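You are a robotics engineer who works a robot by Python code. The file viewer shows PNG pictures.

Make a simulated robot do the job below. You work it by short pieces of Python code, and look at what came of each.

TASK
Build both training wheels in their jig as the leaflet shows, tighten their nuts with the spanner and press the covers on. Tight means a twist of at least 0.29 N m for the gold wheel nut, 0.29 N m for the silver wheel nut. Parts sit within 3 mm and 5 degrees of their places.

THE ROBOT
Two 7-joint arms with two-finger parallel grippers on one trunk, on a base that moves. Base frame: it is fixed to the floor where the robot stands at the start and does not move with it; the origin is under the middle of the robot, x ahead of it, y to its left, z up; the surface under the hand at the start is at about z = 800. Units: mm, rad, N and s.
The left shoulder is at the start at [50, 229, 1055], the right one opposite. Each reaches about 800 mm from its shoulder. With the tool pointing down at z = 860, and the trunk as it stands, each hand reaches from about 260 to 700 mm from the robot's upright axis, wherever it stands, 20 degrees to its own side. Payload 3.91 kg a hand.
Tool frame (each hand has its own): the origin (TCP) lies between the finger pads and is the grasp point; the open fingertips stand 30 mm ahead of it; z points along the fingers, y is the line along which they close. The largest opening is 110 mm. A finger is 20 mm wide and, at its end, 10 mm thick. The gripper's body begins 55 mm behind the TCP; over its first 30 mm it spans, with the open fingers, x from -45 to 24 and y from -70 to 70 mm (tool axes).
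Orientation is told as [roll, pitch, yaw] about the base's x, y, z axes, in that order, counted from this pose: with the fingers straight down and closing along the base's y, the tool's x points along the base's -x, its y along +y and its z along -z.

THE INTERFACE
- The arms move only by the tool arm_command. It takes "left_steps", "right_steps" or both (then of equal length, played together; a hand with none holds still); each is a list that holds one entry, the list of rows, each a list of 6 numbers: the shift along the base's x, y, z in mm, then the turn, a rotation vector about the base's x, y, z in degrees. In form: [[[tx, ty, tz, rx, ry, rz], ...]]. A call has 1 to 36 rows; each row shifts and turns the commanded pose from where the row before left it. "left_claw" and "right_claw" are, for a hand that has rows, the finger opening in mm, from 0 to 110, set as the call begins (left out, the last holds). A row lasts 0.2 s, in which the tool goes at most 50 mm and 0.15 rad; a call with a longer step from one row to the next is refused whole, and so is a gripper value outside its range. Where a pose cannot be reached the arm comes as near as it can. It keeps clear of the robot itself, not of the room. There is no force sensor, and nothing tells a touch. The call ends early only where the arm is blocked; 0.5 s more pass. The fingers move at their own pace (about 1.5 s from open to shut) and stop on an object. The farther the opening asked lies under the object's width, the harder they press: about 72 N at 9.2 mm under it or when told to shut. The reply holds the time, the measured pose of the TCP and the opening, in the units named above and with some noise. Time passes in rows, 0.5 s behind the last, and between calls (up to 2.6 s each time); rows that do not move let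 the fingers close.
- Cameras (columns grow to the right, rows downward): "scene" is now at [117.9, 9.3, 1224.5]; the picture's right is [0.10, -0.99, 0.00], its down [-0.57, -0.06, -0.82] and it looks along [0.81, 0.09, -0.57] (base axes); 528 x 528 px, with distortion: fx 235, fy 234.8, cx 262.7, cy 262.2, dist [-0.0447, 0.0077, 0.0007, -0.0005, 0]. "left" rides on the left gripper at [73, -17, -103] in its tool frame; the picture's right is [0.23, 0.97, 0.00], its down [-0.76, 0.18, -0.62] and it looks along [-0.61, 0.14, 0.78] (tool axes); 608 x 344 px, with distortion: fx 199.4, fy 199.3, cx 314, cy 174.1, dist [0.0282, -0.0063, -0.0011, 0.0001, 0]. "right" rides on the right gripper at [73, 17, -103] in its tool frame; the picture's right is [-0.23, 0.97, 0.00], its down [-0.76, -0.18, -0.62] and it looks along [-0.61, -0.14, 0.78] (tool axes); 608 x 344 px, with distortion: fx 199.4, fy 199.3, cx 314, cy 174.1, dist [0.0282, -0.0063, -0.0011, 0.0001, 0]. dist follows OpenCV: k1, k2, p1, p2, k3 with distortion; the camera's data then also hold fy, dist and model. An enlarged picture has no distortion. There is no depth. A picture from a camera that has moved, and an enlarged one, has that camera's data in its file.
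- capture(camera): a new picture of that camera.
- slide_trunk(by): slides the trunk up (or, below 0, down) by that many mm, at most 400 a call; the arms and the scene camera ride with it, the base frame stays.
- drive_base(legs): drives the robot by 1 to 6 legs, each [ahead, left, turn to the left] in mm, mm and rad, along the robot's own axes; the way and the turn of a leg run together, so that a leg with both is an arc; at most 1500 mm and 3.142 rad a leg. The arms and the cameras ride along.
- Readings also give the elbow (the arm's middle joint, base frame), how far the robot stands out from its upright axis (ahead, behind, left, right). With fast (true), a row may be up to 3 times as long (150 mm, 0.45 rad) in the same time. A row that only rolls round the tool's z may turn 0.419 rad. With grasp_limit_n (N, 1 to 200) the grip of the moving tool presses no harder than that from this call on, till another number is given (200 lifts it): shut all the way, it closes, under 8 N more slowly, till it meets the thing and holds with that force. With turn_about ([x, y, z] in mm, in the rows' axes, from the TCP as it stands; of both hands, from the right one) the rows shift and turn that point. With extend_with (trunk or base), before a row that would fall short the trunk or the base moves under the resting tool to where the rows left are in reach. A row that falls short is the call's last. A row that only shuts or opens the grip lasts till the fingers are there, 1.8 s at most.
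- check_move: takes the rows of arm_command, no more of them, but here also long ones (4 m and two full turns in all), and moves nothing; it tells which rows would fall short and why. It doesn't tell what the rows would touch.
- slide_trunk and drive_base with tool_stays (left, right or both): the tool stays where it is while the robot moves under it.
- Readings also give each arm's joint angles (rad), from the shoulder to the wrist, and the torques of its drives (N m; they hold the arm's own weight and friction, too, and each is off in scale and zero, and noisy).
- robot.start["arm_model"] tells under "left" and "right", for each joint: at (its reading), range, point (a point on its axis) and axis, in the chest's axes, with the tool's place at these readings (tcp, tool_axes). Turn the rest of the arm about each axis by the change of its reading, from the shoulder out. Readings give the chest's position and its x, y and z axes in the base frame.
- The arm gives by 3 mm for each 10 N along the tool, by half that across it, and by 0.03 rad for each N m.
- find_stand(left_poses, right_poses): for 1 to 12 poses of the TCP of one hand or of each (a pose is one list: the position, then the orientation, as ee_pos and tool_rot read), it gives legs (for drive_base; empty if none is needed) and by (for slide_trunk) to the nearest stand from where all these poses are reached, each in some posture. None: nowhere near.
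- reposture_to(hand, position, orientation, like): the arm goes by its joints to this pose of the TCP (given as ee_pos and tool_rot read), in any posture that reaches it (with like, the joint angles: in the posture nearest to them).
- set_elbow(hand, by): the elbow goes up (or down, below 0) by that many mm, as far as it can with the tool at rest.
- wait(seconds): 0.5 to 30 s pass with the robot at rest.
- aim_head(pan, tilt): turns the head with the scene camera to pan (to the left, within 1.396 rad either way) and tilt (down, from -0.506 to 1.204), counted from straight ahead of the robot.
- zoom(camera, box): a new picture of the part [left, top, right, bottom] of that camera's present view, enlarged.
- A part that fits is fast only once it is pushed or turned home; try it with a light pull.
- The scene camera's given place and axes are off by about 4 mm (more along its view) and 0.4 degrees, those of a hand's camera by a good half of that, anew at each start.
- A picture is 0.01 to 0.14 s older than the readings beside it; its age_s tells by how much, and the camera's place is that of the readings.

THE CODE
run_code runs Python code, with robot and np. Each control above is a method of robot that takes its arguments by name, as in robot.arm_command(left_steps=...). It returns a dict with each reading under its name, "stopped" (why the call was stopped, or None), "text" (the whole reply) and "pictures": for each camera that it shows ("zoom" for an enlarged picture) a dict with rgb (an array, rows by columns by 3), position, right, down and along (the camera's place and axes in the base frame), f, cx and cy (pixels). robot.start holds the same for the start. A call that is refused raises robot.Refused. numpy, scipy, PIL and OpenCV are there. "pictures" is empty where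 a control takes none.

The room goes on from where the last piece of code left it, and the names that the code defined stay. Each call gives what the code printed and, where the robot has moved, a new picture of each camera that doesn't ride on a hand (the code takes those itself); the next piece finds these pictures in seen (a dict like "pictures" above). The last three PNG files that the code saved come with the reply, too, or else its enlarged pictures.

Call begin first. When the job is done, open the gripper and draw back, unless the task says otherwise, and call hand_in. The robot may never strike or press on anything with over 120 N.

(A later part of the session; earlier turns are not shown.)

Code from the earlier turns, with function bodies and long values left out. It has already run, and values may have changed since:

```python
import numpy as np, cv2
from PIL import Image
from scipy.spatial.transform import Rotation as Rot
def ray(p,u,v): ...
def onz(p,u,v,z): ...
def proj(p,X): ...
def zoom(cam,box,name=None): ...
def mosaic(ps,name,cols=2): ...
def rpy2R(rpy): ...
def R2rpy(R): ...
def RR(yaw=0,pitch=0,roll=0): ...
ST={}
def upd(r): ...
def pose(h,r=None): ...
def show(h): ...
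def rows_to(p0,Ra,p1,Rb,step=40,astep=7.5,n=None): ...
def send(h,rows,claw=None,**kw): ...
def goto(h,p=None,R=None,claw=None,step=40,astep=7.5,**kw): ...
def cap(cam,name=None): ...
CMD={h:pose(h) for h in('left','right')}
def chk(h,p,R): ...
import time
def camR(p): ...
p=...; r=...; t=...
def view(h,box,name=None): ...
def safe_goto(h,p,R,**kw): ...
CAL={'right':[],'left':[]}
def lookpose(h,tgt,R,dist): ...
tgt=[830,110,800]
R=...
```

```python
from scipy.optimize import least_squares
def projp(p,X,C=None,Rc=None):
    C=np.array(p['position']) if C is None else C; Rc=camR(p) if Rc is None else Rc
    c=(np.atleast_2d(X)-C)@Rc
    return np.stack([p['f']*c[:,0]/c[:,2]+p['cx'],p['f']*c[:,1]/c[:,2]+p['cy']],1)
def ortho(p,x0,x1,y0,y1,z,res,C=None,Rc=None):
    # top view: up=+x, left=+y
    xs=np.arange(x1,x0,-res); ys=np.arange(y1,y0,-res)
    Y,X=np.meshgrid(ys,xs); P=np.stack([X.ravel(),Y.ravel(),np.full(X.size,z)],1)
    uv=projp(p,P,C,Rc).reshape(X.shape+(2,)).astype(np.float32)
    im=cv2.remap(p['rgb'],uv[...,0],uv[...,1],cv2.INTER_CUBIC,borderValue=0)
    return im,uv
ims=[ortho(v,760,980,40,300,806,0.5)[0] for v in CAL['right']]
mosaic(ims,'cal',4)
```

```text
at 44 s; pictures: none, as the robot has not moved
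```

View /workdir/runs/start0/cal.png

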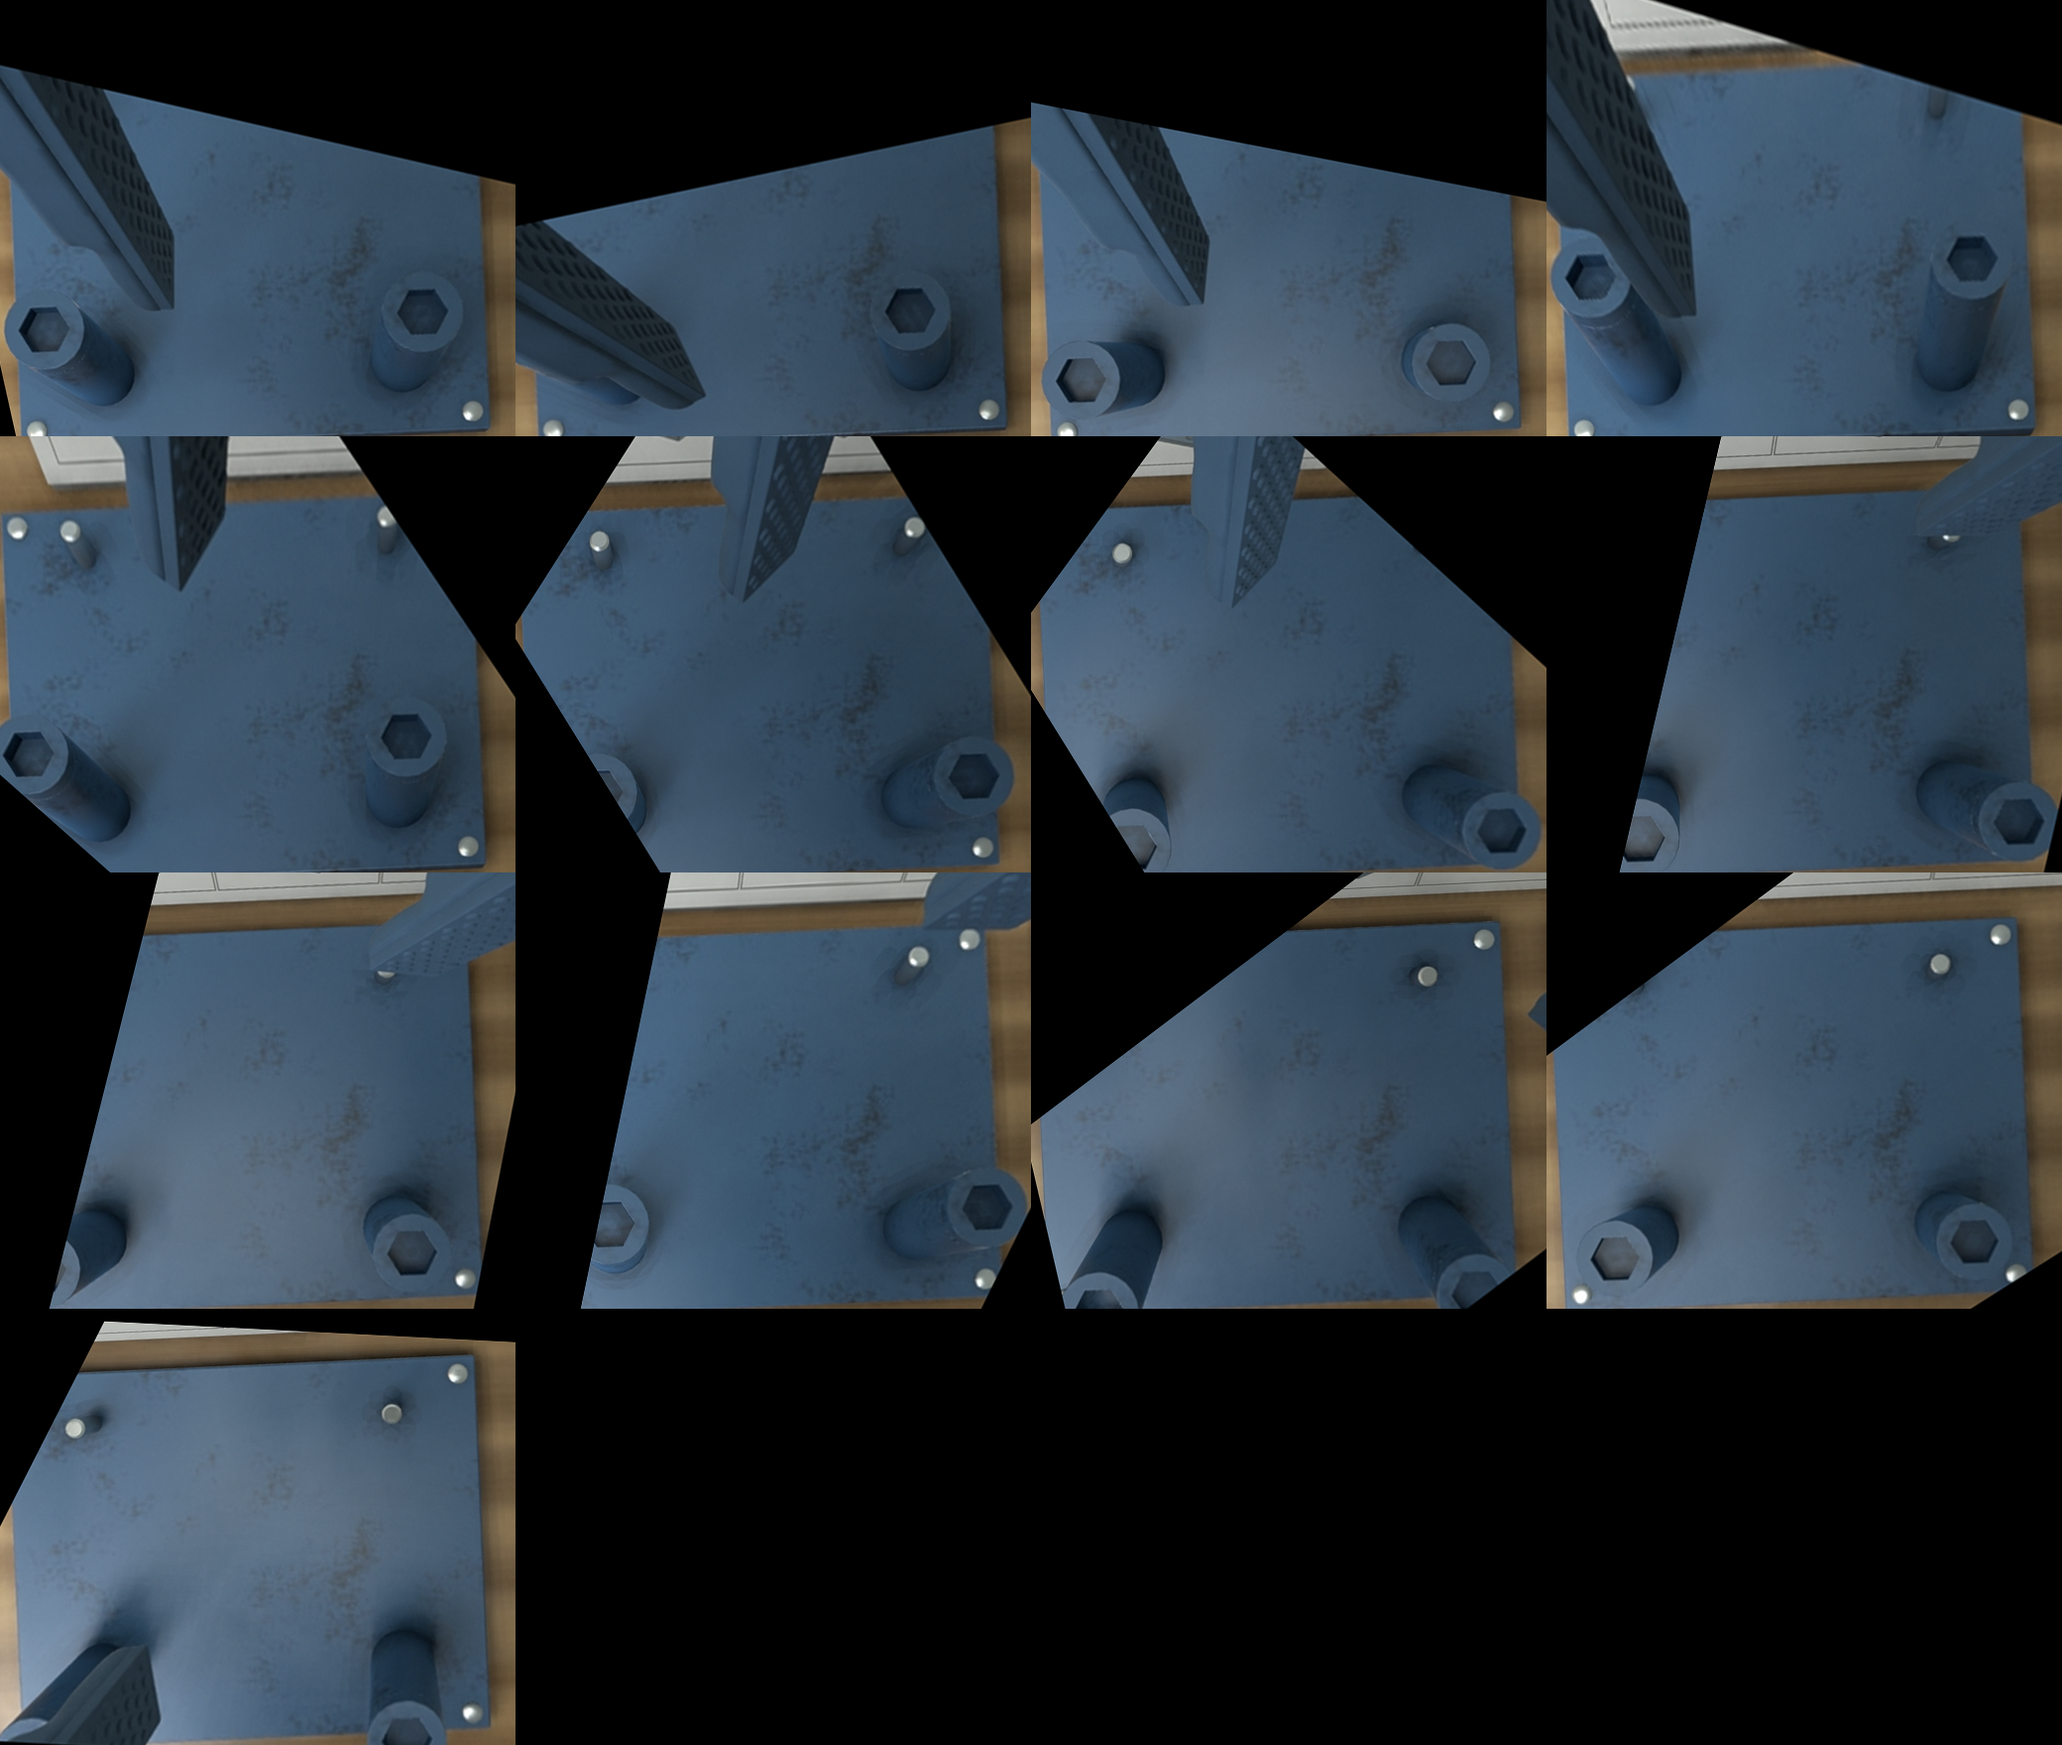

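```python
def hp(im):
    g=im[...,2].astype(np.float32)+0.5*im[...,1].astype(np.float32)
    g=np.log(g+10)
    return cv2.GaussianBlur(g,(0,0),1.0)-cv2.GaussianBlur(g,(0,0),4.0)
def subpix(res):
    _,mx,_,(j,i)=cv2.minMaxLoc(res)
    if i in(0,res.shape[0]-1) or j in(0,res.shape[1]-1): return None
    a,b,c=res[i,j-1],res[i,j],res[i,j+1]; dx=0.5*(a-c)/(a-2*b+c)
    a,b,c=res[i-1,j],res[i,j],res[i+1,j]; dy=0.5*(a-c)/(a-2*b+c)
    return j+dx,i+dy,mx
def tracks(views,refs,poses=None,z=806,res=0.5,S=14,W=20,thr=0.6):
    x0,x1,y0,y1=760,950,50,295
    O=[ortho(v,x0,x1,y0,y1,z,res,*(poses[k] if poses else (None,None))) for k,v in enumerate(views)]
    H=[hp(o[0]) for o in O]
    obs=[];pts=[]
    for ref in refs:
        h,w=H[ref].shape
        for i in range(W+S,h-W-S,24):
            for j in range(W+S,w-W-S,24):
                T=H[ref][i-W:i+W+1,j-W:j+W+1]
                if T.std()>0.03 or T.std()<0.006: continue
                if (O[ref][0][i-W-6:i+W+7,j-W-6:j+W+7].sum(2)==0).any(): continue
                ob=[]
                for k in range(len(views)):
                    A=H[k][i-W-S:i+W+S+1,j-W-S:j+W+S+1]
                    s=subpix(cv2.matchTemplate(A,T,cv2.TM_CCOEFF_NORMED))
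                    if s is None or s[2]<thr: continue
                    X=np.array([x1-(i+s[1]-S)*res,y1-(j+s[0]-S)*res,z])
                    ob.append((k,projp(views[k],X,*(poses[k] if poses else (None,None)))[0]))
                if len(ob)>=4:
                    for k,uv in ob: obs.append((len(pts),k,uv))
                    pts.append([x1-i*res,y1-j*res])
    return np.array(pts),obs
def campose(v,m,src='cam'):
    if src=='cam': C=np.array(v['position']); Rc=camR(v)
    else:
        e,Re=v['ee']; C=e+Re@NOMC[v['cam']]; Rc=Re@NOMR[v['cam']]
    U,_,Vt=np.linalg.svd(Rc); Rc=U@Vt
    return C+Rc@m[:3], Rc@Rot.from_rotvec(m[3:6]).as_matrix()
def nominal(h):
    V=CAL[h]
    return np.mean([v['ee'][1].T@(v['position']-v['ee'][0]) for v in V],0), Rot.from_matrix([v['ee'][1].T@camR(v) for v in V]).mean().as_matrix()
NOMC={};NOMR={}
NOMC['right'],NOMR['right']=nominal('right'); print(NOMC,NOMR)
def backproj(v,uv,z,C,Rc):
    uv=np.atleast_2d(uv); d=np.c_[(uv[:,0]-v['cx'])/v['f'],(uv[:,1]-v['cy'])/v['f'],np.ones(len(uv))]@Rc.T
    return C+d*((z-C[2])/d[:,2])[:,None]
def solve(V,pts,obs,src):
    pi=np.array([o[0] for o in obs]); vi=np.array([o[1] for o in obs]); uv=np.array([o[2] for o in obs])
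    cnt=np.bincount(pi)
    def f(m):
        P=np.zeros((len(obs),2))
        for k,v in enumerate(V):
            s=vi==k
            if s.any(): P[s]=backproj(v,uv[s],m[6],*campose(v,m,src))[:,:2]
        M=np.stack([np.bincount(pi,P[:,0])/cnt,np.bincount(pi,P[:,1])/cnt],1)
        return (P-M[pi]).ravel()
    s=least_squares(f,np.r_[np.zeros(6),806],loss='soft_l1',f_scale=0.2,x_scale=[1,1,1,.003,.003,.003,1])
    r=f(s.x).reshape(-1,2)
    print(src,s.x[:3],np.degrees(s.x[3:6]),s.x[6],'med',np.median(np.linalg.norm(r,axis=1)))
    for k in range(len(V)): print('  ',k,(vi==k).sum(),np.median(r[vi==k],0),end=';')
    print()
    return s.x
V=CAL['right']
pts,obs=tracks(V,[4,6,9,11,12]); print(len(pts),len(obs))
mc=solve(V,pts,obs,'cam'); me=solve(V,pts,obs,'ee')
```

```text
{'right': array([  73.283,   17.538, -102.94 ])} {'right': array([[-0.227, -0.762, -0.606],
       [ 0.974, -0.177, -0.142],
       [ 0.   , -0.623,  0.782]])}
455 4492
cam [ 3.139 -0.001  3.573] [-0.391 -0.809  1.044] 808.2474764024533 med 0.6915594998422813
   0 274 [-0.11  -0.013];   1 215 [0.6   0.235];   2 286 [0.276 0.268];   3 297 [ 0.106 -0.201];   4 363 [-0.707  0.308];   5 366 [-1.056  0.887];   6 397 [ 0.451 -1.166];   7 349 [ 0.16  -1.119];   8 349 [0.872 1.141];   9 347 [-0.47  -0.262];   10 388 [-0.519  0.477];   11 432 [0.521 0.109];   12 429 [-0.02  -0.478];
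ee [  2.029   7.524 -17.496] [ 0.027 -0.446  0.476] 808.60825672453 med 0.764178635373886
   0 274 [-0.625 -0.665];   1 215 [0.219 0.988];   2 286 [-0.058  0.89 ];   3 297 [ 0.22 -0.31];   4 363 [0.625 0.308];   5 366 [-0.278  0.934];   6 397 [ 0.413 -0.625];   7 349 [-0.022 -0.053];   8 349 [-0.033 -0.469];   9 347 [-1.017  0.197];   10 388 [-0.057 -1.035];   11 432 [0.257 0.192];   12 429 [ 0.217 -0.055];
at 44 s; pictures: none, as the robot has not moved
```

```python
from scipy.sparse import lil_matrix
def freeBA(V,pts,obs,init,z=808.0):
    pi=np.array([o[0] for o in obs]); vi=np.array([o[1] for o in obs]); uv=np.array([o[2] for o in obs])
    n=len(V); cnt=np.bincount(pi)
    def ps(x): return [(init[k][0]+x[6*k:6*k+3], Rot.from_rotvec(x[6*k+3:6*k+6]).as_matrix()@init[k][1]) for k in range(n)]
    def f(x):
        P=np.zeros((len(obs),2)); Q=ps(x)
        for k,v in enumerate(V):
            s=vi==k
            if s.any(): P[s]=backproj(v,uv[s],z,*Q[k])[:,:2]
        M=np.stack([np.bincount(pi,P[:,0])/cnt,np.bincount(pi,P[:,1])/cnt],1)
        sc=np.mean([q[0][2]-z for q in Q])/np.mean([q[0][2]-z for q in init])
        pr=(x.reshape(n,6)/np.array([5,5,5,.03,.03,.03])).ravel()*0.1
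        return np.r_[((P-M[pi])/sc).ravel(),pr]
    s=least_squares(f,np.zeros(6*n),loss='soft_l1',f_scale=0.1,x_scale=np.tile([1,1,1,.003,.003,.003],n))
    r=f(s.x)[:2*len(obs)].reshape(-1,2); print('med',np.median(np.linalg.norm(r,axis=1)))
    return ps(s.x)
init=[campose(v,np.zeros(6)) for v in V]
Q=freeBA(V,pts,obs,init)
pts,obs=tracks(V,[4,6,9,11,12],Q,z=808,S=4); print(len(pts),len(obs))
Q=freeBA(V,pts,obs,Q)
cmds=[]
for (yy,pt,rl,ds) in [(0,0,0,290),(25,0,0,300),(0,20,0,290),(0,-15,0,330),(-30,0,20,300),(-45,0,0,290),(-45,15,-20,320),(-90,0,0,290),(-90,20,0,290),(-90,0,20,300),(-130,0,0,290),(-130,15,10,330),(-170,0,0,300)]:
    R=RR(yy,pt,rl); cmds.append((lookpose('right',tgt,R,ds),R))
def handeye(Q,G,verbose=True):
    # Q free poses (up to similarity), G given camera poses
    def f(x):
        Rw=Rot.from_rotvec(x[9:12]).as_matrix(); out=[]
        for (C,Rc),(Cg,Rg) in zip(Q,G):
            C2=np.array([830,170,808])+x[6:9]+(1+x[12])*Rw@(C-[830,170,808]); R2=Rw@Rc
            Cm=Cg+Rg@x[:3]; Rm=Rg@Rot.from_rotvec(x[3:6]).as_matrix()
            out.append(np.r_[C2-Cm,Rot.from_matrix(R2@Rm.T).as_rotvec()*300])
        return np.array(out).ravel()
    s=least_squares(lambda x:np.r_[f(x),x[:3]/2.5*0.5,x[3:6]/0.004*0.5],np.zeros(13))
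    r=f(s.x).reshape(-1,6)
    print('mount',s.x[:3],np.degrees(s.x[3:6]),'world',s.x[6:9],np.degrees(s.x[9:12]),s.x[12],'rms',r.std(0))
    if verbose: print(r)
    return s.x
xc=handeye(Q,[campose(v,np.zeros(6),'cam') for v in V])
xe=handeye(Q,[campose(v,np.zeros(6),'ee') for v in V])
xm=handeye(Q,[(p+R@NOMC['right'],R@NOMR['right']) for p,R in cmds])
```

```text
med 0.04317517160724514
472 4701
med 0.037561985346750114
mount [-0.047  2.004  1.942] [-0.089  0.019  0.169] world [ 0.093 -1.478  0.488] [-0.004  0.055  0.03 ] -0.005606443328606415 rms [0.48  0.507 0.514 0.303 0.512 0.206]
[[ 0.115 -0.271 -0.639  0.469 -0.162  0.134]
 [ 0.088 -0.102 -0.394  0.087  0.517 -0.002]
 [-1.299  0.235  0.054 -0.297 -0.733 -0.265]
 [ 0.34  -0.213  0.153  0.149  0.15  -0.027]
 [ 0.498  0.075 -0.093 -0.284 -0.227 -0.215]
 [ 0.229 -0.729  1.22   0.157 -0.31   0.418]
 [ 0.36   1.128  0.09   0.179  1.218  0.045]
 [ 0.033  0.363 -0.715  0.615  0.265  0.077]
 [-0.28  -0.762  0.059 -0.38   0.625  0.024]
 [ 0.095  0.21  -0.703 -0.28  -0.611  0.046]
 [ 0.511 -0.603  0.269 -0.085 -0.184 -0.381]
 [-0.627  0.388  0.285 -0.315  0.289 -0.254]
 [-0.063  0.28   0.415  0.126 -0.131  0.163]]
mount [-0.162  2.664 -1.326] [-0.096  0.019  0.137] world [ 0.05  -1.094 -0.311] [-0.028  0.081  0.057] 0.008398196722837186 rms [0.461 0.568 0.458 0.222 0.426 0.36 ]
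[[-0.19   0.989 -0.057 -0.02  -0.718  0.031]
 [-0.318 -0.82  -0.296 -0.005 -0.085  0.261]
 [-0.071 -0.107 -0.896 -0.408 -0.313 -0.172]
 [ 0.611 -0.212  0.234  0.114  0.929  0.392]
 [-1.024 -0.015 -0.136 -0.189 -0.247 -0.182]
 [ 0.192 -0.725  0.7    0.077  0.013  0.189]
 [ 0.288  0.547  0.078  0.212  0.747  0.172]
 [ 0.437 -0.232  0.422  0.34   0.014 -0.814]
 [ 0.246  0.584 -0.403 -0.339  0.098 -0.715]
 [ 0.519 -0.549  0.139  0.151 -0.25   0.361]
 [-0.034  0.938  0.553 -0.054 -0.187  0.048]
 [-0.743 -0.19  -0.688 -0.356 -0.026  0.119]
 [ 0.087 -0.209  0.349  0.051  0.4    0.108]]
mount [-0.639  2.145  0.933] [-0.22   0.131  0.165] world [ 1.811 -1.8   -0.864] [-0.009  0.001  0.053] 0.002055183058040734 rms [0.549 0.531 0.289 0.561 0.598 0.697]
[[ 0.536 -0.02   0.411  0.286  0.523  0.363]
 [ 0.556 -1.241  0.003  0.777  0.656  0.796]
 [-1.385  0.534 -0.163  0.369 -1.49  -0.098]
 [ 0.151  1.114 -0.068 -1.259  0.612 -1.48 ]
 [-0.099 -0.403 -0.186 -0.305  0.381  0.003]
 [-0.188 -0.297 -0.388  0.438 -0.442 -0.259]
 [ 0.138 -0.159  0.104 -0.188  0.103  0.713]
 [ 0.62   0.088  0.181 -0.303  0.584 -0.246]
 [ 0.726 -0.266 -0.314 -0.401  0.412 -0.196]
 [-0.23   0.32   0.472  0.147 -0.559 -0.293]
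 [-0.094  0.367 -0.276 -0.238 -0.255  0.658]
 [-0.567 -0.018 -0.23   0.94  -0.343 -1.012]
 [-0.162 -0.018  0.455 -0.38   0.03   1.06 ]]
at 44 s; pictures: none, as the robot has not moved
```

```python
r=goto('right',[800,120,980],RR(-80))
r=goto('right',[720,150,980],RR(0))
def claw(h,w,n=1,**kw):
    return send(h,[[0.]*6]*n,claw=w,**kw)
def tool2px(h,X,m=np.zeros(6)):
    # full-picture pixel of a tool-frame point
    c=(np.atleast_2d(X)-NOMC[h])@NOMR[h]
    K=np.array([[199.4,0,314],[0,199.3,174.1],[0,0,1.]])
    return cv2.projectPoints(c.astype(float),np.zeros(3),np.zeros(3),K,np.array([0.0282,-0.0063,-0.0011,0.0001,0]))[0][:,0,:]
def boxat(uv,z=6,cam='right'):
    W,H=(528,528) if cam=='scene' else (608,344)
    w=W/z/2;h=H/z/2
    u=np.clip(uv[0],w,W-w); v=np.clip(uv[1],h,H-h)
    return [u-w,v-h,u+w,v+h]
FING={'right':[],'left':[]}
for w in (110,60,20):
    claw('right',w); upd(robot.wait(seconds=0.5)); show('right')
    for s in (-1,1):
        v=view('right',boxat(tool2px('right',[0,s*w/2,20])[0],6)); v['s']=s; FING['right'].append(v)
mosaic(FING['right'],'fing',2)
```

```text
right [719.4 149.8 980.2] [-0.     0.115  0.057] w 110.1 q [ 2.07  0.22 -1.69  1.86 -1.1   1.44 -1.56] t 50.3
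right [719.4 149.8 980.1] [-0.     0.115  0.057] w 59.8 q [ 2.07  0.22 -1.69  1.86 -1.1   1.44 -1.56] t 51.8
right [719.4 149.8 980.1] [-0.     0.115  0.057] w 20.1 q [ 2.07  0.22 -1.69  1.86 -1.1   1.44 -1.56] t 53.3
at 53 s; pictures: scene, fing.png
```

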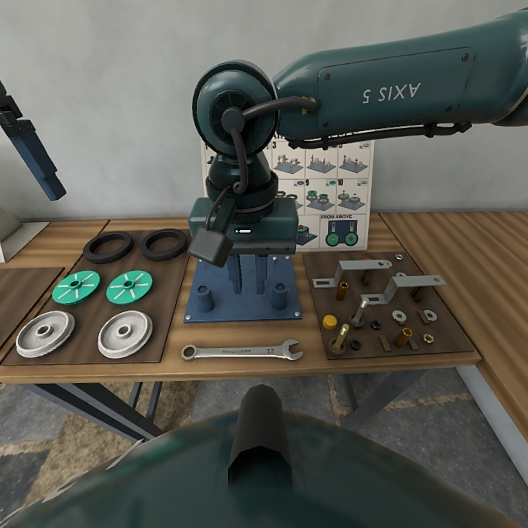

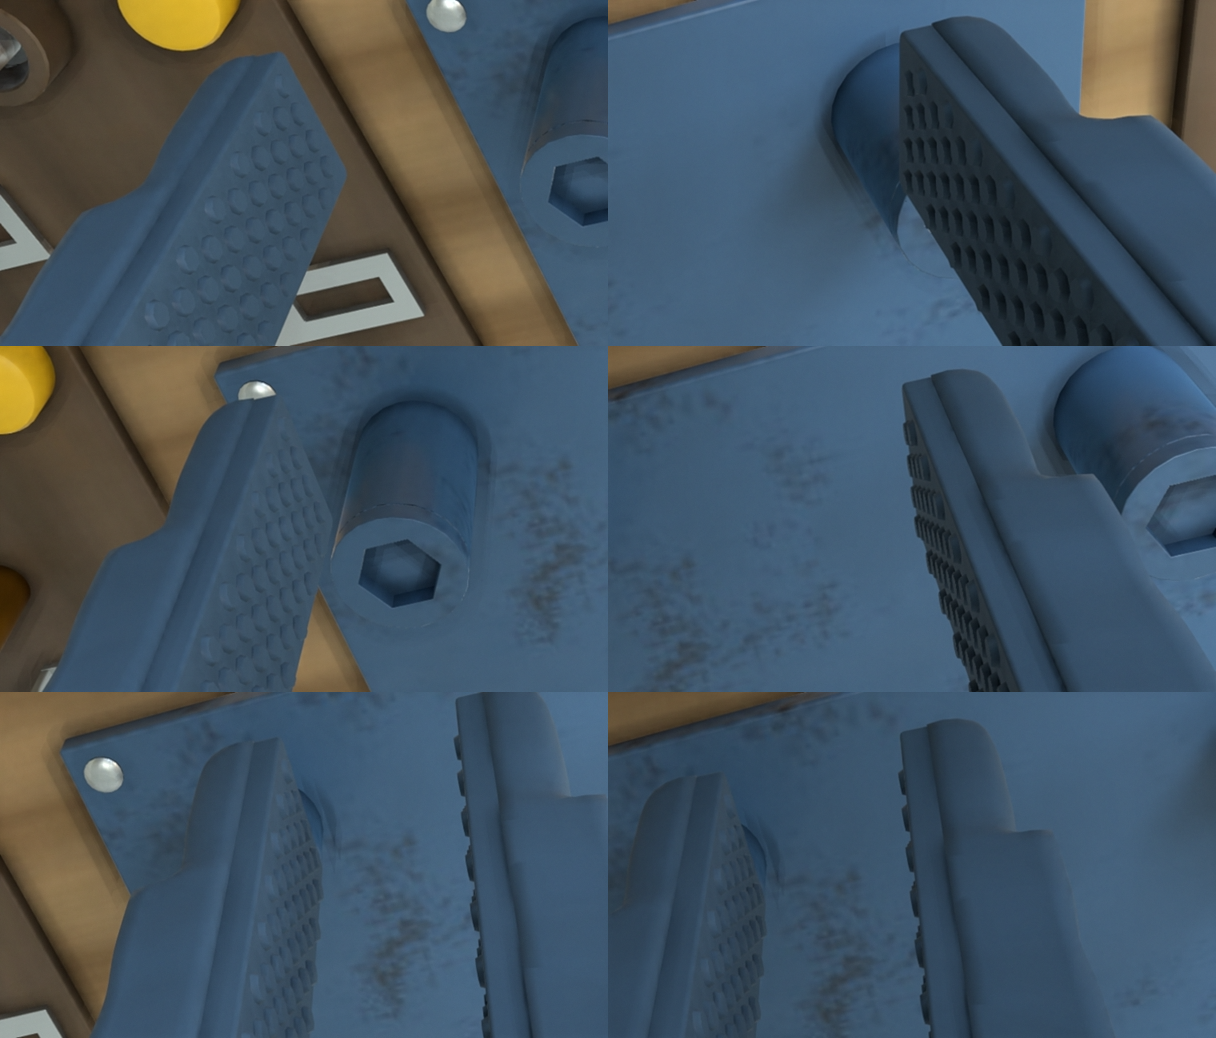

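```python
r=goto('right',[800,-380,960],RR(0))
FING={'right':[],'left':[]}
for w in (110,60,10):
    claw('right',w); upd(robot.wait(seconds=0.5)); show('right')
    for s in (-1,1):
        v=view('right',boxat(tool2px('right',[0,s*w/2,25])[0],6)); v['s']=s; FING['right'].append(v)
mR=np.r_[-0.1,2.1,1.5,np.radians([-0.09,0.02,0.16])]
def camintool(h,m): return NOMC[h]+NOMR[h]@m[:3], NOMR[h]@Rot.from_rotvec(m[3:6]).as_matrix()
def draw(v,polys,scale=1,col=(255,0,0)):
    im=cv2.resize(v['rgb'] if isinstance(v,dict) else v,None,fx=scale,fy=scale,interpolation=cv2.INTER_CUBIC) if scale!=1 else np.array(v['rgb'] if isinstance(v,dict) else v).copy()
    for q in polys:
        q=((np.array(q)+0.5)*scale-0.5)
        cv2.polylines(im,[np.round(q*16).astype(np.int32)],False,col,1,cv2.LINE_AA,4)
    return im
ims=[]
for v in FING['right']:
    y=v['s']*v['w']/2
    ims.append(draw(v,[projp(v,[[10,y,-20],[10,y,30],[-10,y,30],[-10,y,-20]],*camintool('right',mR))]))
mosaic(ims,'fing',2)
```

```text
right [ 799.1 -381.4  960.1] [ 0.115 -0.115  0.   ] w 109.9 q [ 2.06  1.39 -1.86  1.52 -1.49  1.77 -3.01] t 58.4
right [ 799.1 -381.3  960.1] [ 0.115 -0.115  0.   ] w 60.0 q [ 2.06  1.39 -1.86  1.52 -1.49  1.77 -3.01] t 59.9
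right [ 799.1 -381.3  960.1] [ 0.115 -0.115  0.   ] w 10.3 q [ 2.06  1.39 -1.86  1.52 -1.49  1.77 -3.01] t 61.4
at 61 s; pictures: scene, fing.png
```

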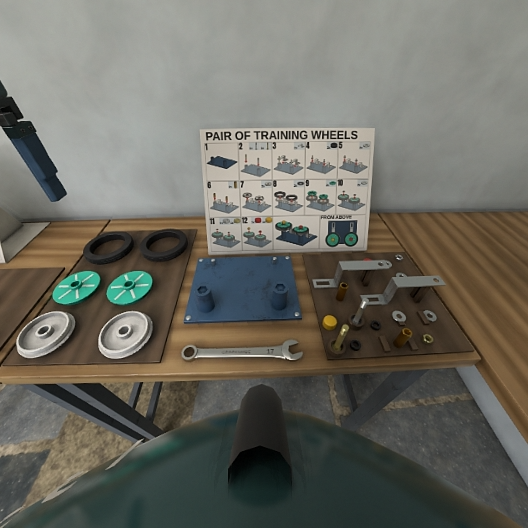

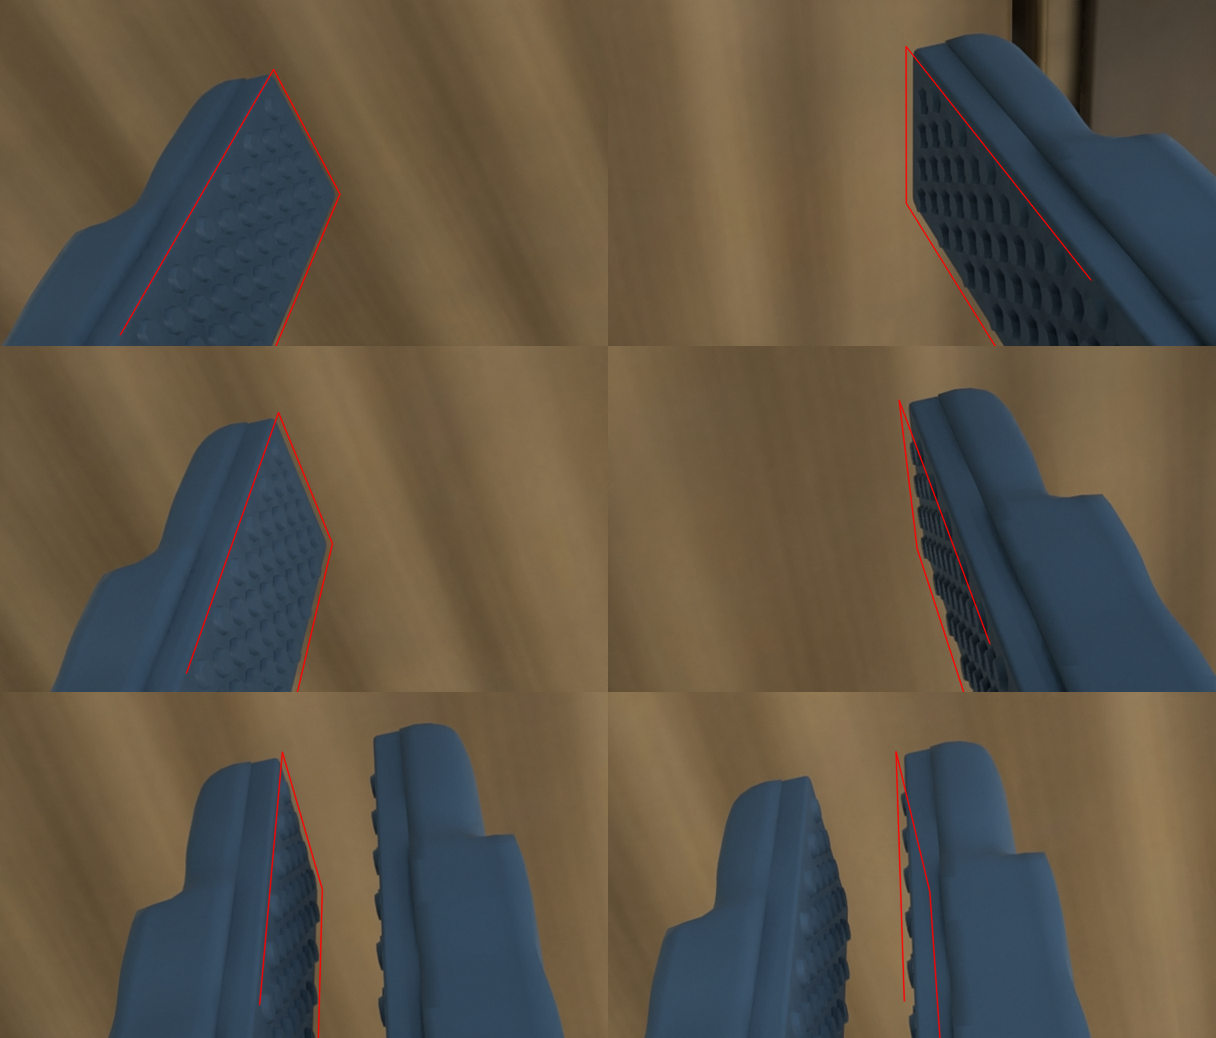

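```python
F=FING['right']
cor=[(0,1,(272.5,73)),(0,-1,(338,196)),(1,1,(305.5,49)),(1,-1,(305.5,204)),(2,1,(274.5,72)),(2,-1,(327,200)),(3,1,(301,56)),(4,1,(278,66)),(5,1,(296,62))]
def fitfing(h,F,cor,m0):
    def f(x):
        out=[]
        for k,sx,uv in cor:
            v=F[k]; out+=list(projp(v,[sx*x[7],v['s']*(v['w']/2+x[6]),30],*camintool(h,x[:6]))[0]-uv)
        return np.r_[out,(x[3:6]-m0[3:6])/np.radians(0.07),(x[:3]-m0[:3])/2]
    s=least_squares(f,np.r_[m0,0.7,10])
    print(s.x[:3],np.degrees(s.x[3:6]),s.x[6:],s.fun.round(1)); print(camintool(h,s.x[:6])[0], camintool(h,m0)[0])
    return s.x[:6]
m2=fitfing('right',F,cor,mR)
```

```text
[-0.325  1.871  0.673] [-0.093 -0.002  0.153] [0.912 9.902] [-0.9  0.7 -1.   0.2  0.2  0.3 -0.2 -0.4  0.6 -0.7  1.5  0.1 -1.3  0.7 -0.4 -0.7  1.4 -0.1 -0.  -0.3 -0.1 -0.1 -0.1 -0.4]
[  71.523   16.794 -103.578] [  70.795   16.855 -103.074]
at 61 s; pictures: none, as the robot has not moved
```

```python
MOUNT={'right':m2}
def readpose(v):
    # average of both readings, with mount correction
    m=MOUNT[v['cam']]; a=campose(v,m,'cam'); b=campose(v,m,'ee')
    return (a[0]+b[0])/2, Rot.from_matrix([a[1],b[1]]).mean().as_matrix()
G=[readpose(v) for v in V]
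O0=np.array([830,170,808.])
def f(x):
    Rw=Rot.from_rotvec([0,0,x[3]]).as_matrix(); out=[]
    for (C,Rc),(Cg,Rg) in zip(Q,G):
        out.append(np.r_[O0+x[:3]+(1+x[4])*Rw@(C-O0)-Cg,Rot.from_matrix(Rw@Rc@Rg.T).as_rotvec()*300])
    return np.array(out).ravel()
s=least_squares(f,np.zeros(5)); print(s.x,s.fun.reshape(-1,6).std(0),s.fun.reshape(-1,6).mean(0))
x=s.x; Rw=Rot.from_rotvec([0,0,x[3]]).as_matrix()
ZP=808+x[2]
for v,(C,Rc) in zip(V,Q): v['P']=(O0+x[:3]+(1+x[4])*Rw@(C-O0),Rw@Rc)
print(ZP)
MX0,MX1,MY0,MY1,MRES=750,960,40,305,0.4
def hp(im,res=0.5):
    g=im[...,2].astype(np.float32)+0.5*im[...,1].astype(np.float32)
    g=np.log(g+10)
    return cv2.GaussianBlur(g,(0,0),0.5/res)-cv2.GaussianBlur(g,(0,0),2.0/res)
def buildmap(V):
    Hs=[]
    for v in V:
        im,uv=ortho(v,MX0,MX1,MY0,MY1,ZP,MRES,*v['P'])
        h=hp(im,MRES); bad=(uv[...,0]<2)|(uv[...,0]>605)|(uv[...,1]<2)|(uv[...,1]>343)
        bad=cv2.dilate(bad.astype(np.uint8),np.ones((21,21)))>0
        h[bad]=np.nan; Hs.append(h)
    import warnings
    with warnings.catch_warnings():
        warnings.simplefilter('ignore'); return np.nan_to_num(np.nanmedian(Hs,0)).astype(np.float32)
MAP=buildmap(V)
Image.fromarray(np.clip(128+MAP*1500,0,255).astype(np.uint8)).save('map.png')
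def localize(v,P0=None,verbose=False,S=10,W=18,thr=0.6,mask=None):
    P=P0 or readpose(v); Pr=P
    for it in range(2):
        im,uv=ortho(v,MX0,MX1,MY0,MY1,ZP,MRES,*P); H=hp(im,MRES)
        ok=(uv[...,0]>2)&(uv[...,0]<605)&(uv[...,1]>2)&(uv[...,1]<343)
        Xs=[];U=[]
        h,w=H.shape
        for i in range(W+S,h-W-S,16):
            for j in range(W+S,w-W-S,16):
                if not (ok[i-W,j-W] and ok[i+W,j+W] and ok[i-W,j+W] and ok[i+W,j-W]): continue
                T=MAP[i-W:i+W+1,j-W:j+W+1]
                if T.std()>0.03 or T.std()<0.005: continue
                s=subpix(cv2.matchTemplate(H[i-W-S:i+W+S+1,j-W-S:j+W+S+1],T,cv2.TM_CCOEFF_NORMED))
                if s is None or s[2]<thr: continue
                Xs.append([MX1-i*MRES,MY1-j*MRES,ZP]); U.append(projp(v,[MX1-(i+s[1]-S)*MRES,MY1-(j+s[0]-S)*MRES,ZP],*P)[0])
        if len(Xs)<5: 
            print('localize failed',len(Xs)); v['P']=Pr; v['nloc']=0; return Pr
        Xs=np.array(Xs);U=np.array(U)
        def mk(x): return Pr[0]+x[:3],Rot.from_rotvec(x[3:]).as_matrix()@Pr[1]
        def f(x): return np.r_[(backproj(v,U,ZP,*mk(x))-Xs)[:,:2].ravel()/0.12,x[:3]/0.6,x[3:]/0.0015]
        s=least_squares(f,np.zeros(6),loss='soft_l1',x_scale=[1,1,1,.003,.003,.003]); P=mk(s.x); S=4
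    if verbose: print('loc n',len(Xs),'med',np.median(np.abs(s.fun[:-6]))*0.12,s.x[:3],np.degrees(s.x[3:]))
    v['P']=P; v['nloc']=len(Xs)
    return P
def toolpose(v):
    c,Rct=camintool(v['cam'],MOUNT[v['cam']]); C,Rc=v['P']; Rt=Rc@Rct.T
    return C-Rt@c,Rt
def world2px(h,X):
    e,Re=CMD[h]; return tool2px(h,(np.atleast_2d(X)-e)@Re)
def look(h,X,z=6):
    v=view(h,boxat(world2px(h,X)[0],z)); v['P']=readpose(v); return v
for k in(0,5,9):
    a=V[k]['P']; b=localize(dict(V[k]),verbose=True); print(b[0]-a[0])
```

```text
[ 0.275 -1.152 -0.523  0.001  0.002] [0.415 0.404 0.429 0.264 0.414 0.221] [ 0.     0.     0.     0.088 -0.361  0.035]
807.4773397227042
loc n 292 med 0.0366668829787784 [ 0.104  0.751 -0.347] [ 0.049 -0.128  0.008]
[0.103 0.155 0.092]
loc n 345 med 0.031011822500289558 [ 0.441 -0.483  0.986] [ 0.014 -0.087  0.067]
[0.096 0.161 0.035]
loc n 307 med 0.03129593170217504 [ 0.448 -0.104 -0.237] [-0.035 -0.109  0.03 ]
[0.291 0.156 0.02 ]
at 61 s; pictures: map.png
```

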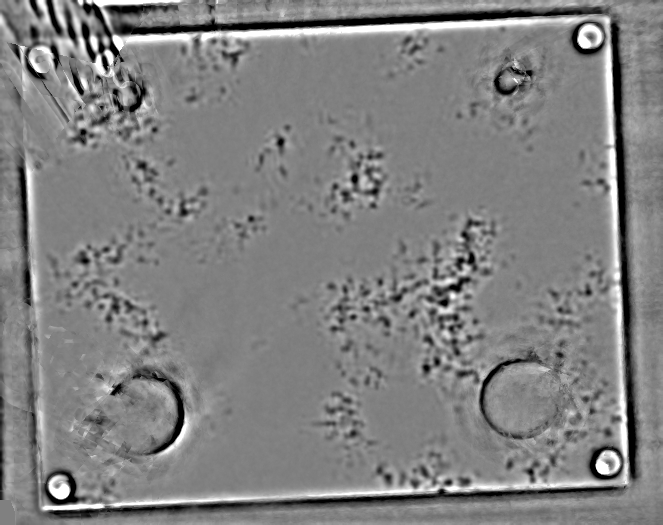

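```python
from scipy.ndimage import map_coordinates
def circ(x,y,z,r,n=72,a0=0,a1=360):
    t=np.radians(np.linspace(a0,a1,n,endpoint=(a1-a0<360)))
    return np.c_[x+r*np.cos(t),y+r*np.sin(t),np.full(n,z)],np.c_[-np.sin(t),np.cos(t),np.zeros(n)]
def poly(Vs,n=10,closed=True,m=0.15):
    Vs=np.array(Vs,float);P=[];T=[]
    for k in range(len(Vs) if closed else len(Vs)-1):
        a,b=Vs[k],Vs[(k+1)%len(Vs)]
        for t in np.linspace(m,1-m,n): P.append(a+(b-a)*t); T.append((b-a)/np.linalg.norm(b-a))
    return np.array(P),np.array(T)
def hexv(x,y,z,af,ang):
    # ang: direction (deg) of a corner
    t=np.radians(ang+60*np.arange(6)); r=af/np.sqrt(3)
    return np.c_[x+r*np.cos(t),y+r*np.sin(t),np.full(6,z)]
def cat(*L): return np.vstack([l[0] for l in L]),np.vstack([l[1] for l in L])
def edgefit(views,model,x0,free=None,search=(6,3,2),prior=None,ming=3,name=None,scale=2,verbose=True,chan=None,pol=0,cols=3,crop=True):
    x=np.array(x0,float); free=list(range(len(x))) if free is None else free
    for v in views:
        if '_g' not in v: v['_g']=cv2.GaussianBlur(v['rgb'].astype(np.float32),(0,0),0.8)
    import inspect
    mv=(lambda x,v:model(x,v)) if len(inspect.signature(model).parameters)==2 else (lambda x,v:model(x))
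    for S in search:
        D=[]
        for v in views:
            P,T=mv(x,v); u=projp(v,P,*v['P']); t=projp(v,P+0.01*T,*v['P'])-u; t/=np.linalg.norm(t,axis=1)[:,None]+1e-12
            n=np.c_[t[:,1],-t[:,0]]; ss=np.arange(-S-1,S+1.01,0.25)
            G=v['_g'] if chan is None else (v['_g']@np.array(chan,np.float32))[...,None]
            pr=0
            for o in(-1,0,1):
                q=u[:,None,:]+ss[None,:,None]*n[:,None,:]+o*t[:,None,:]
                pr=pr+np.stack([map_coordinates(G[...,c],[q[...,1],q[...,0]],order=1,mode='nearest') for c in range(G.shape[2])],-1)/3
            d=(pr[:,4:]-pr[:,:-4])
            g=np.linalg.norm(d,axis=2) if pol==0 else np.maximum(pol*d.sum(2),0)
            s2=ss[2:-2]; gw=g*np.exp(-0.5*(s2/(1.2*S))**2)
            k=gw.argmax(1); ar=np.arange(len(k))
            for _ in range(3):
                k=np.clip(k,1,g.shape[1]-2); k=k+(g[ar,k+1]>g[ar,k]).astype(int)-(g[ar,k-1]>g[ar,k]).astype(int)
            good=(k>0)&(k<g.shape[1]-1); k=np.clip(k,1,g.shape[1]-2)
            a,b,c=g[ar,k-1],g[ar,k],g[ar,k+1]; off=s2[k]+0.25*np.clip(0.5*(a-c)/(a-2*b+c-1e-9),-1,1)
            H,W=v['rgb'].shape[:2]
            good&=(b>ming)&(u[:,0]>3)&(u[:,0]<W-4)&(u[:,1]>3)&(u[:,1]<H-4)
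            D.append((good,u+off[:,None]*n,n))
        def f(y):
            z=x.copy(); z[free]=y
            o=[((projp(v,mv(z,v)[0],*v['P'])-e)*n).sum(1)[g] for v,(g,e,n) in zip(views,D)]
            if prior is not None: o.append(np.array([(z[i]-m)/s for i,(m,s) in prior.items()]))
            return np.concatenate(o)
        s=least_squares(f,x[free],loss='cauchy',f_scale=max(0.5,S/4)); x[free]=s.x
    if verbose: print('fit',x,'n',len(s.fun),'med px',round(float(np.median(np.abs(s.fun))),2),'inl',round(float(np.mean(np.abs(s.fun)<1)),2))
    if name:
        ims=[]
        for v,(g,e,n) in zip(views,D):
            u=projp(v,mv(x,v)[0],*v['P']); H,W=v['rgb'].shape[:2]
            if crop:
                c=(u.min(0)+u.max(0))/2; hw=max(np.ptp(u,axis=0))/2*1.3+8; sc=400/(2*hw)
                A=np.array([[sc,0,200-sc*c[0]],[0,sc,200-sc*c[1]]]); im=cv2.warpAffine(v['rgb'],A,(400,400),flags=cv2.INTER_CUBIC)
            else:
                A=np.array([[scale,0,0],[0,scale,0.]]); im=cv2.warpAffine(v['rgb'],A,(int(W*scale),int(H*scale)),flags=cv2.INTER_CUBIC)
            for q in u@A[:,:2].T+A[:,2]: cv2.circle(im,tuple(np.round(q*16).astype(int).tolist()),16,(255,0,0),-1,cv2.LINE_AA,4)
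            ims.append(im)
        EF.extend(ims)
        mosaic(EF,name,min(cols,len(EF)))
    return x
EF=[]
def tri(obs):
    A=np.zeros((3,3));b=np.zeros(3)
    for v,uv in obs:
        C,Rc=v['P']; d=Rc@np.array([(uv[0]-v['cx'])/v['f'],(uv[1]-v['cy'])/v['f'],1]); d/=np.linalg.norm(d)
        M=np.eye(3)-np.outer(d,d); A+=M;b+=M@C
    return np.linalg.solve(A,b)
pr=tri([(V[0],(260,260)),(V[3],(273,632-346)),(V[7],(863-608,1017-692)),(V[2],(1467-1216,215))]); pl=tri([(V[0],(561,180)),(V[2],(1767-1216,134)),(V[10],(641-608,1241-1038))])
print(pr,pl)
def postmodel(x): return cat(poly(hexv(x[0],x[1],x[2],x[3],x[4])),circ(x[0],x[1],x[2],x[5],48))
EF=[]
PR=edgefit([V[k] for k in(0,1,2,4,5,6,8,11)],postmodel,[*pr,18,92,16],name='ef',cols=4)
PL=edgefit([V[k] for k in(0,2,4,9,10,11)],postmodel,[*pl,18,92,16],name='ef',cols=4)
```

```text
[800.202  98.099 860.583] [794.531 247.808 859.918]
fit [800.427  97.417 861.282  17.654  92.543  15.86 ] n 833 med px 0.17 inl 0.98
fit [793.789 247.536 861.352  17.657  92.409  15.814] n 569 med px 0.15 inl 0.96
at 61 s; pictures: ef.png
```

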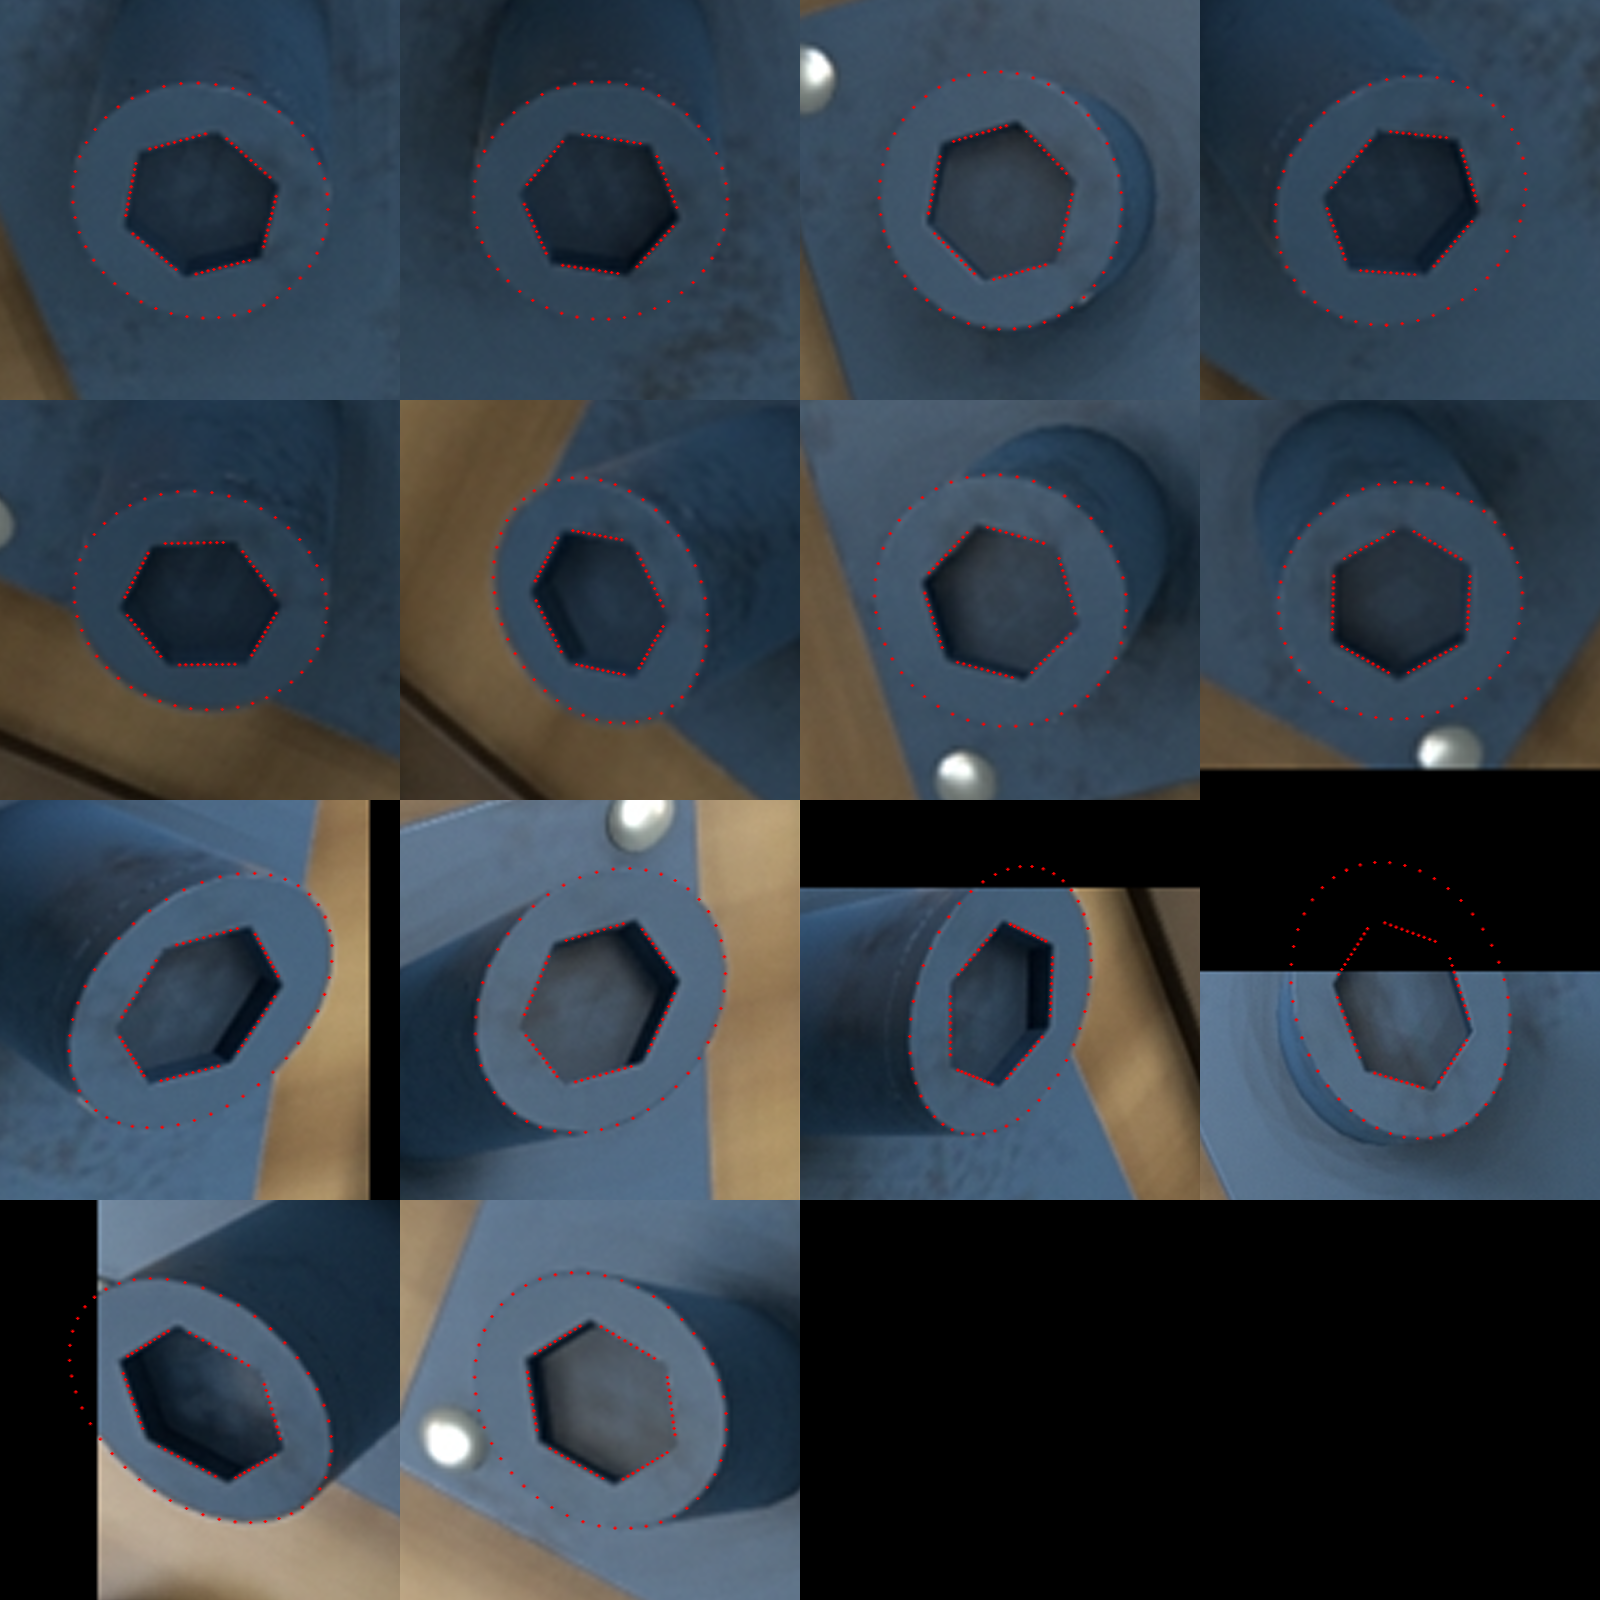

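```python
r=goto('right',[800,-200,990],RR(0),claw=40)
r=goto('right',[830,165,990],RR(0))
r=goto('right',[830,165,920],RR(0))
def loc(h,verbose=False,box=[170,0,470,170]):
    v=view(h,box); localize(v,verbose=verbose); return v
def rep(h):
    v=loc(h); p,R=toolpose(v); c,Rc=CMD[h]
    print('cmd',c,'true-cmd',p-c,np.degrees(Rot.from_matrix(R@Rc.T).as_rotvec()),'ee-cmd',pose(h)[0]-c,v['nloc'])
    return v
rep('right')
upd(robot.wait(seconds=0.5)); rep('right')
for d in([0.3,0,0],[0.3,0,0],[-0.5,0,0],[0,0.4,0],[0,-1,0],[0,0,-10],[0,0,-10],[0,0,-20],[0,0,20],[2,0,0]):
    goto('right',CMD['right'][0]+d); print(d,end=' '); rep('right')
```

```text
cmd [830. 165. 920.] true-cmd [-0.928  0.482 -0.145] [-0.163 -0.199 -0.013] ee-cmd [-1.2  0.   0.1] 302
cmd [830. 165. 920.] true-cmd [-1.076  0.411  0.623] [-0.121 -0.231  0.002] ee-cmd [-1.2  0.   0.5] 306
[0.3, 0, 0] cmd [830.3 165.  920. ] true-cmd [-1.333  0.424  0.687] [-0.139 -0.233 -0.007] ee-cmd [-1.4  0.   0.6] 304
[0.3, 0, 0] cmd [830.6 165.  920. ] true-cmd [-1.633  0.362  0.713] [-0.117 -0.236 -0.001] ee-cmd [-1.7  0.   0.6] 301
[-0.5, 0, 0] cmd [830.1 165.  920. ] true-cmd [-1.172  0.39   0.686] [-0.125 -0.247 -0.005] ee-cmd [-1.2  0.   0.6] 306
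[0, 0.4, 0] cmd [830.1 165.4 920. ] true-cmd [-1.164  0.013  0.667] [-0.132 -0.229 -0.006] ee-cmd [-1.3 -0.4  0.6] 305
[0, -1, 0] cmd [830.1 164.4 920. ] true-cmd [-1.282  0.475  0.615] [-0.118 -0.233  0.006] ee-cmd [-3.3  0.1  0.6] 309
[0, 0, -10] cmd [830.1 164.4 910. ] true-cmd [-1.899  0.07   0.675] [-0.15  -0.202  0.048] ee-cmd [-3.   0.4  1. ] 294
[0, 0, -10] cmd [830.1 164.4 900. ] true-cmd [-1.202 -0.49   0.724] [-0.18  -0.167 -0.002] ee-cmd [-2.6 -0.9  2.3] 281
[0, 0, -20] cmd [830.1 164.4 880. ] true-cmd [-1.328 -0.301  0.224] [-0.191 -0.168 -0.02 ] ee-cmd [-2.  -0.5  0.7] 237
[0, 0, 20] cmd [830.1 164.4 900. ] true-cmd [-1.406 -0.405 -1.227] [-0.121 -0.305  0.026] ee-cmd [-2.3 -0.7 -0.8] 280
[2, 0, 0] cmd [832.1 164.4 900. ] true-cmd [-1.353  0.586  1.055] [-0.111 -0.194  0.016] ee-cmd [-1.7  0.6  1.5] 284
at 71 s; pictures: scene, 163_zoom.png, 165_zoom.png, 167_zoom.png
```

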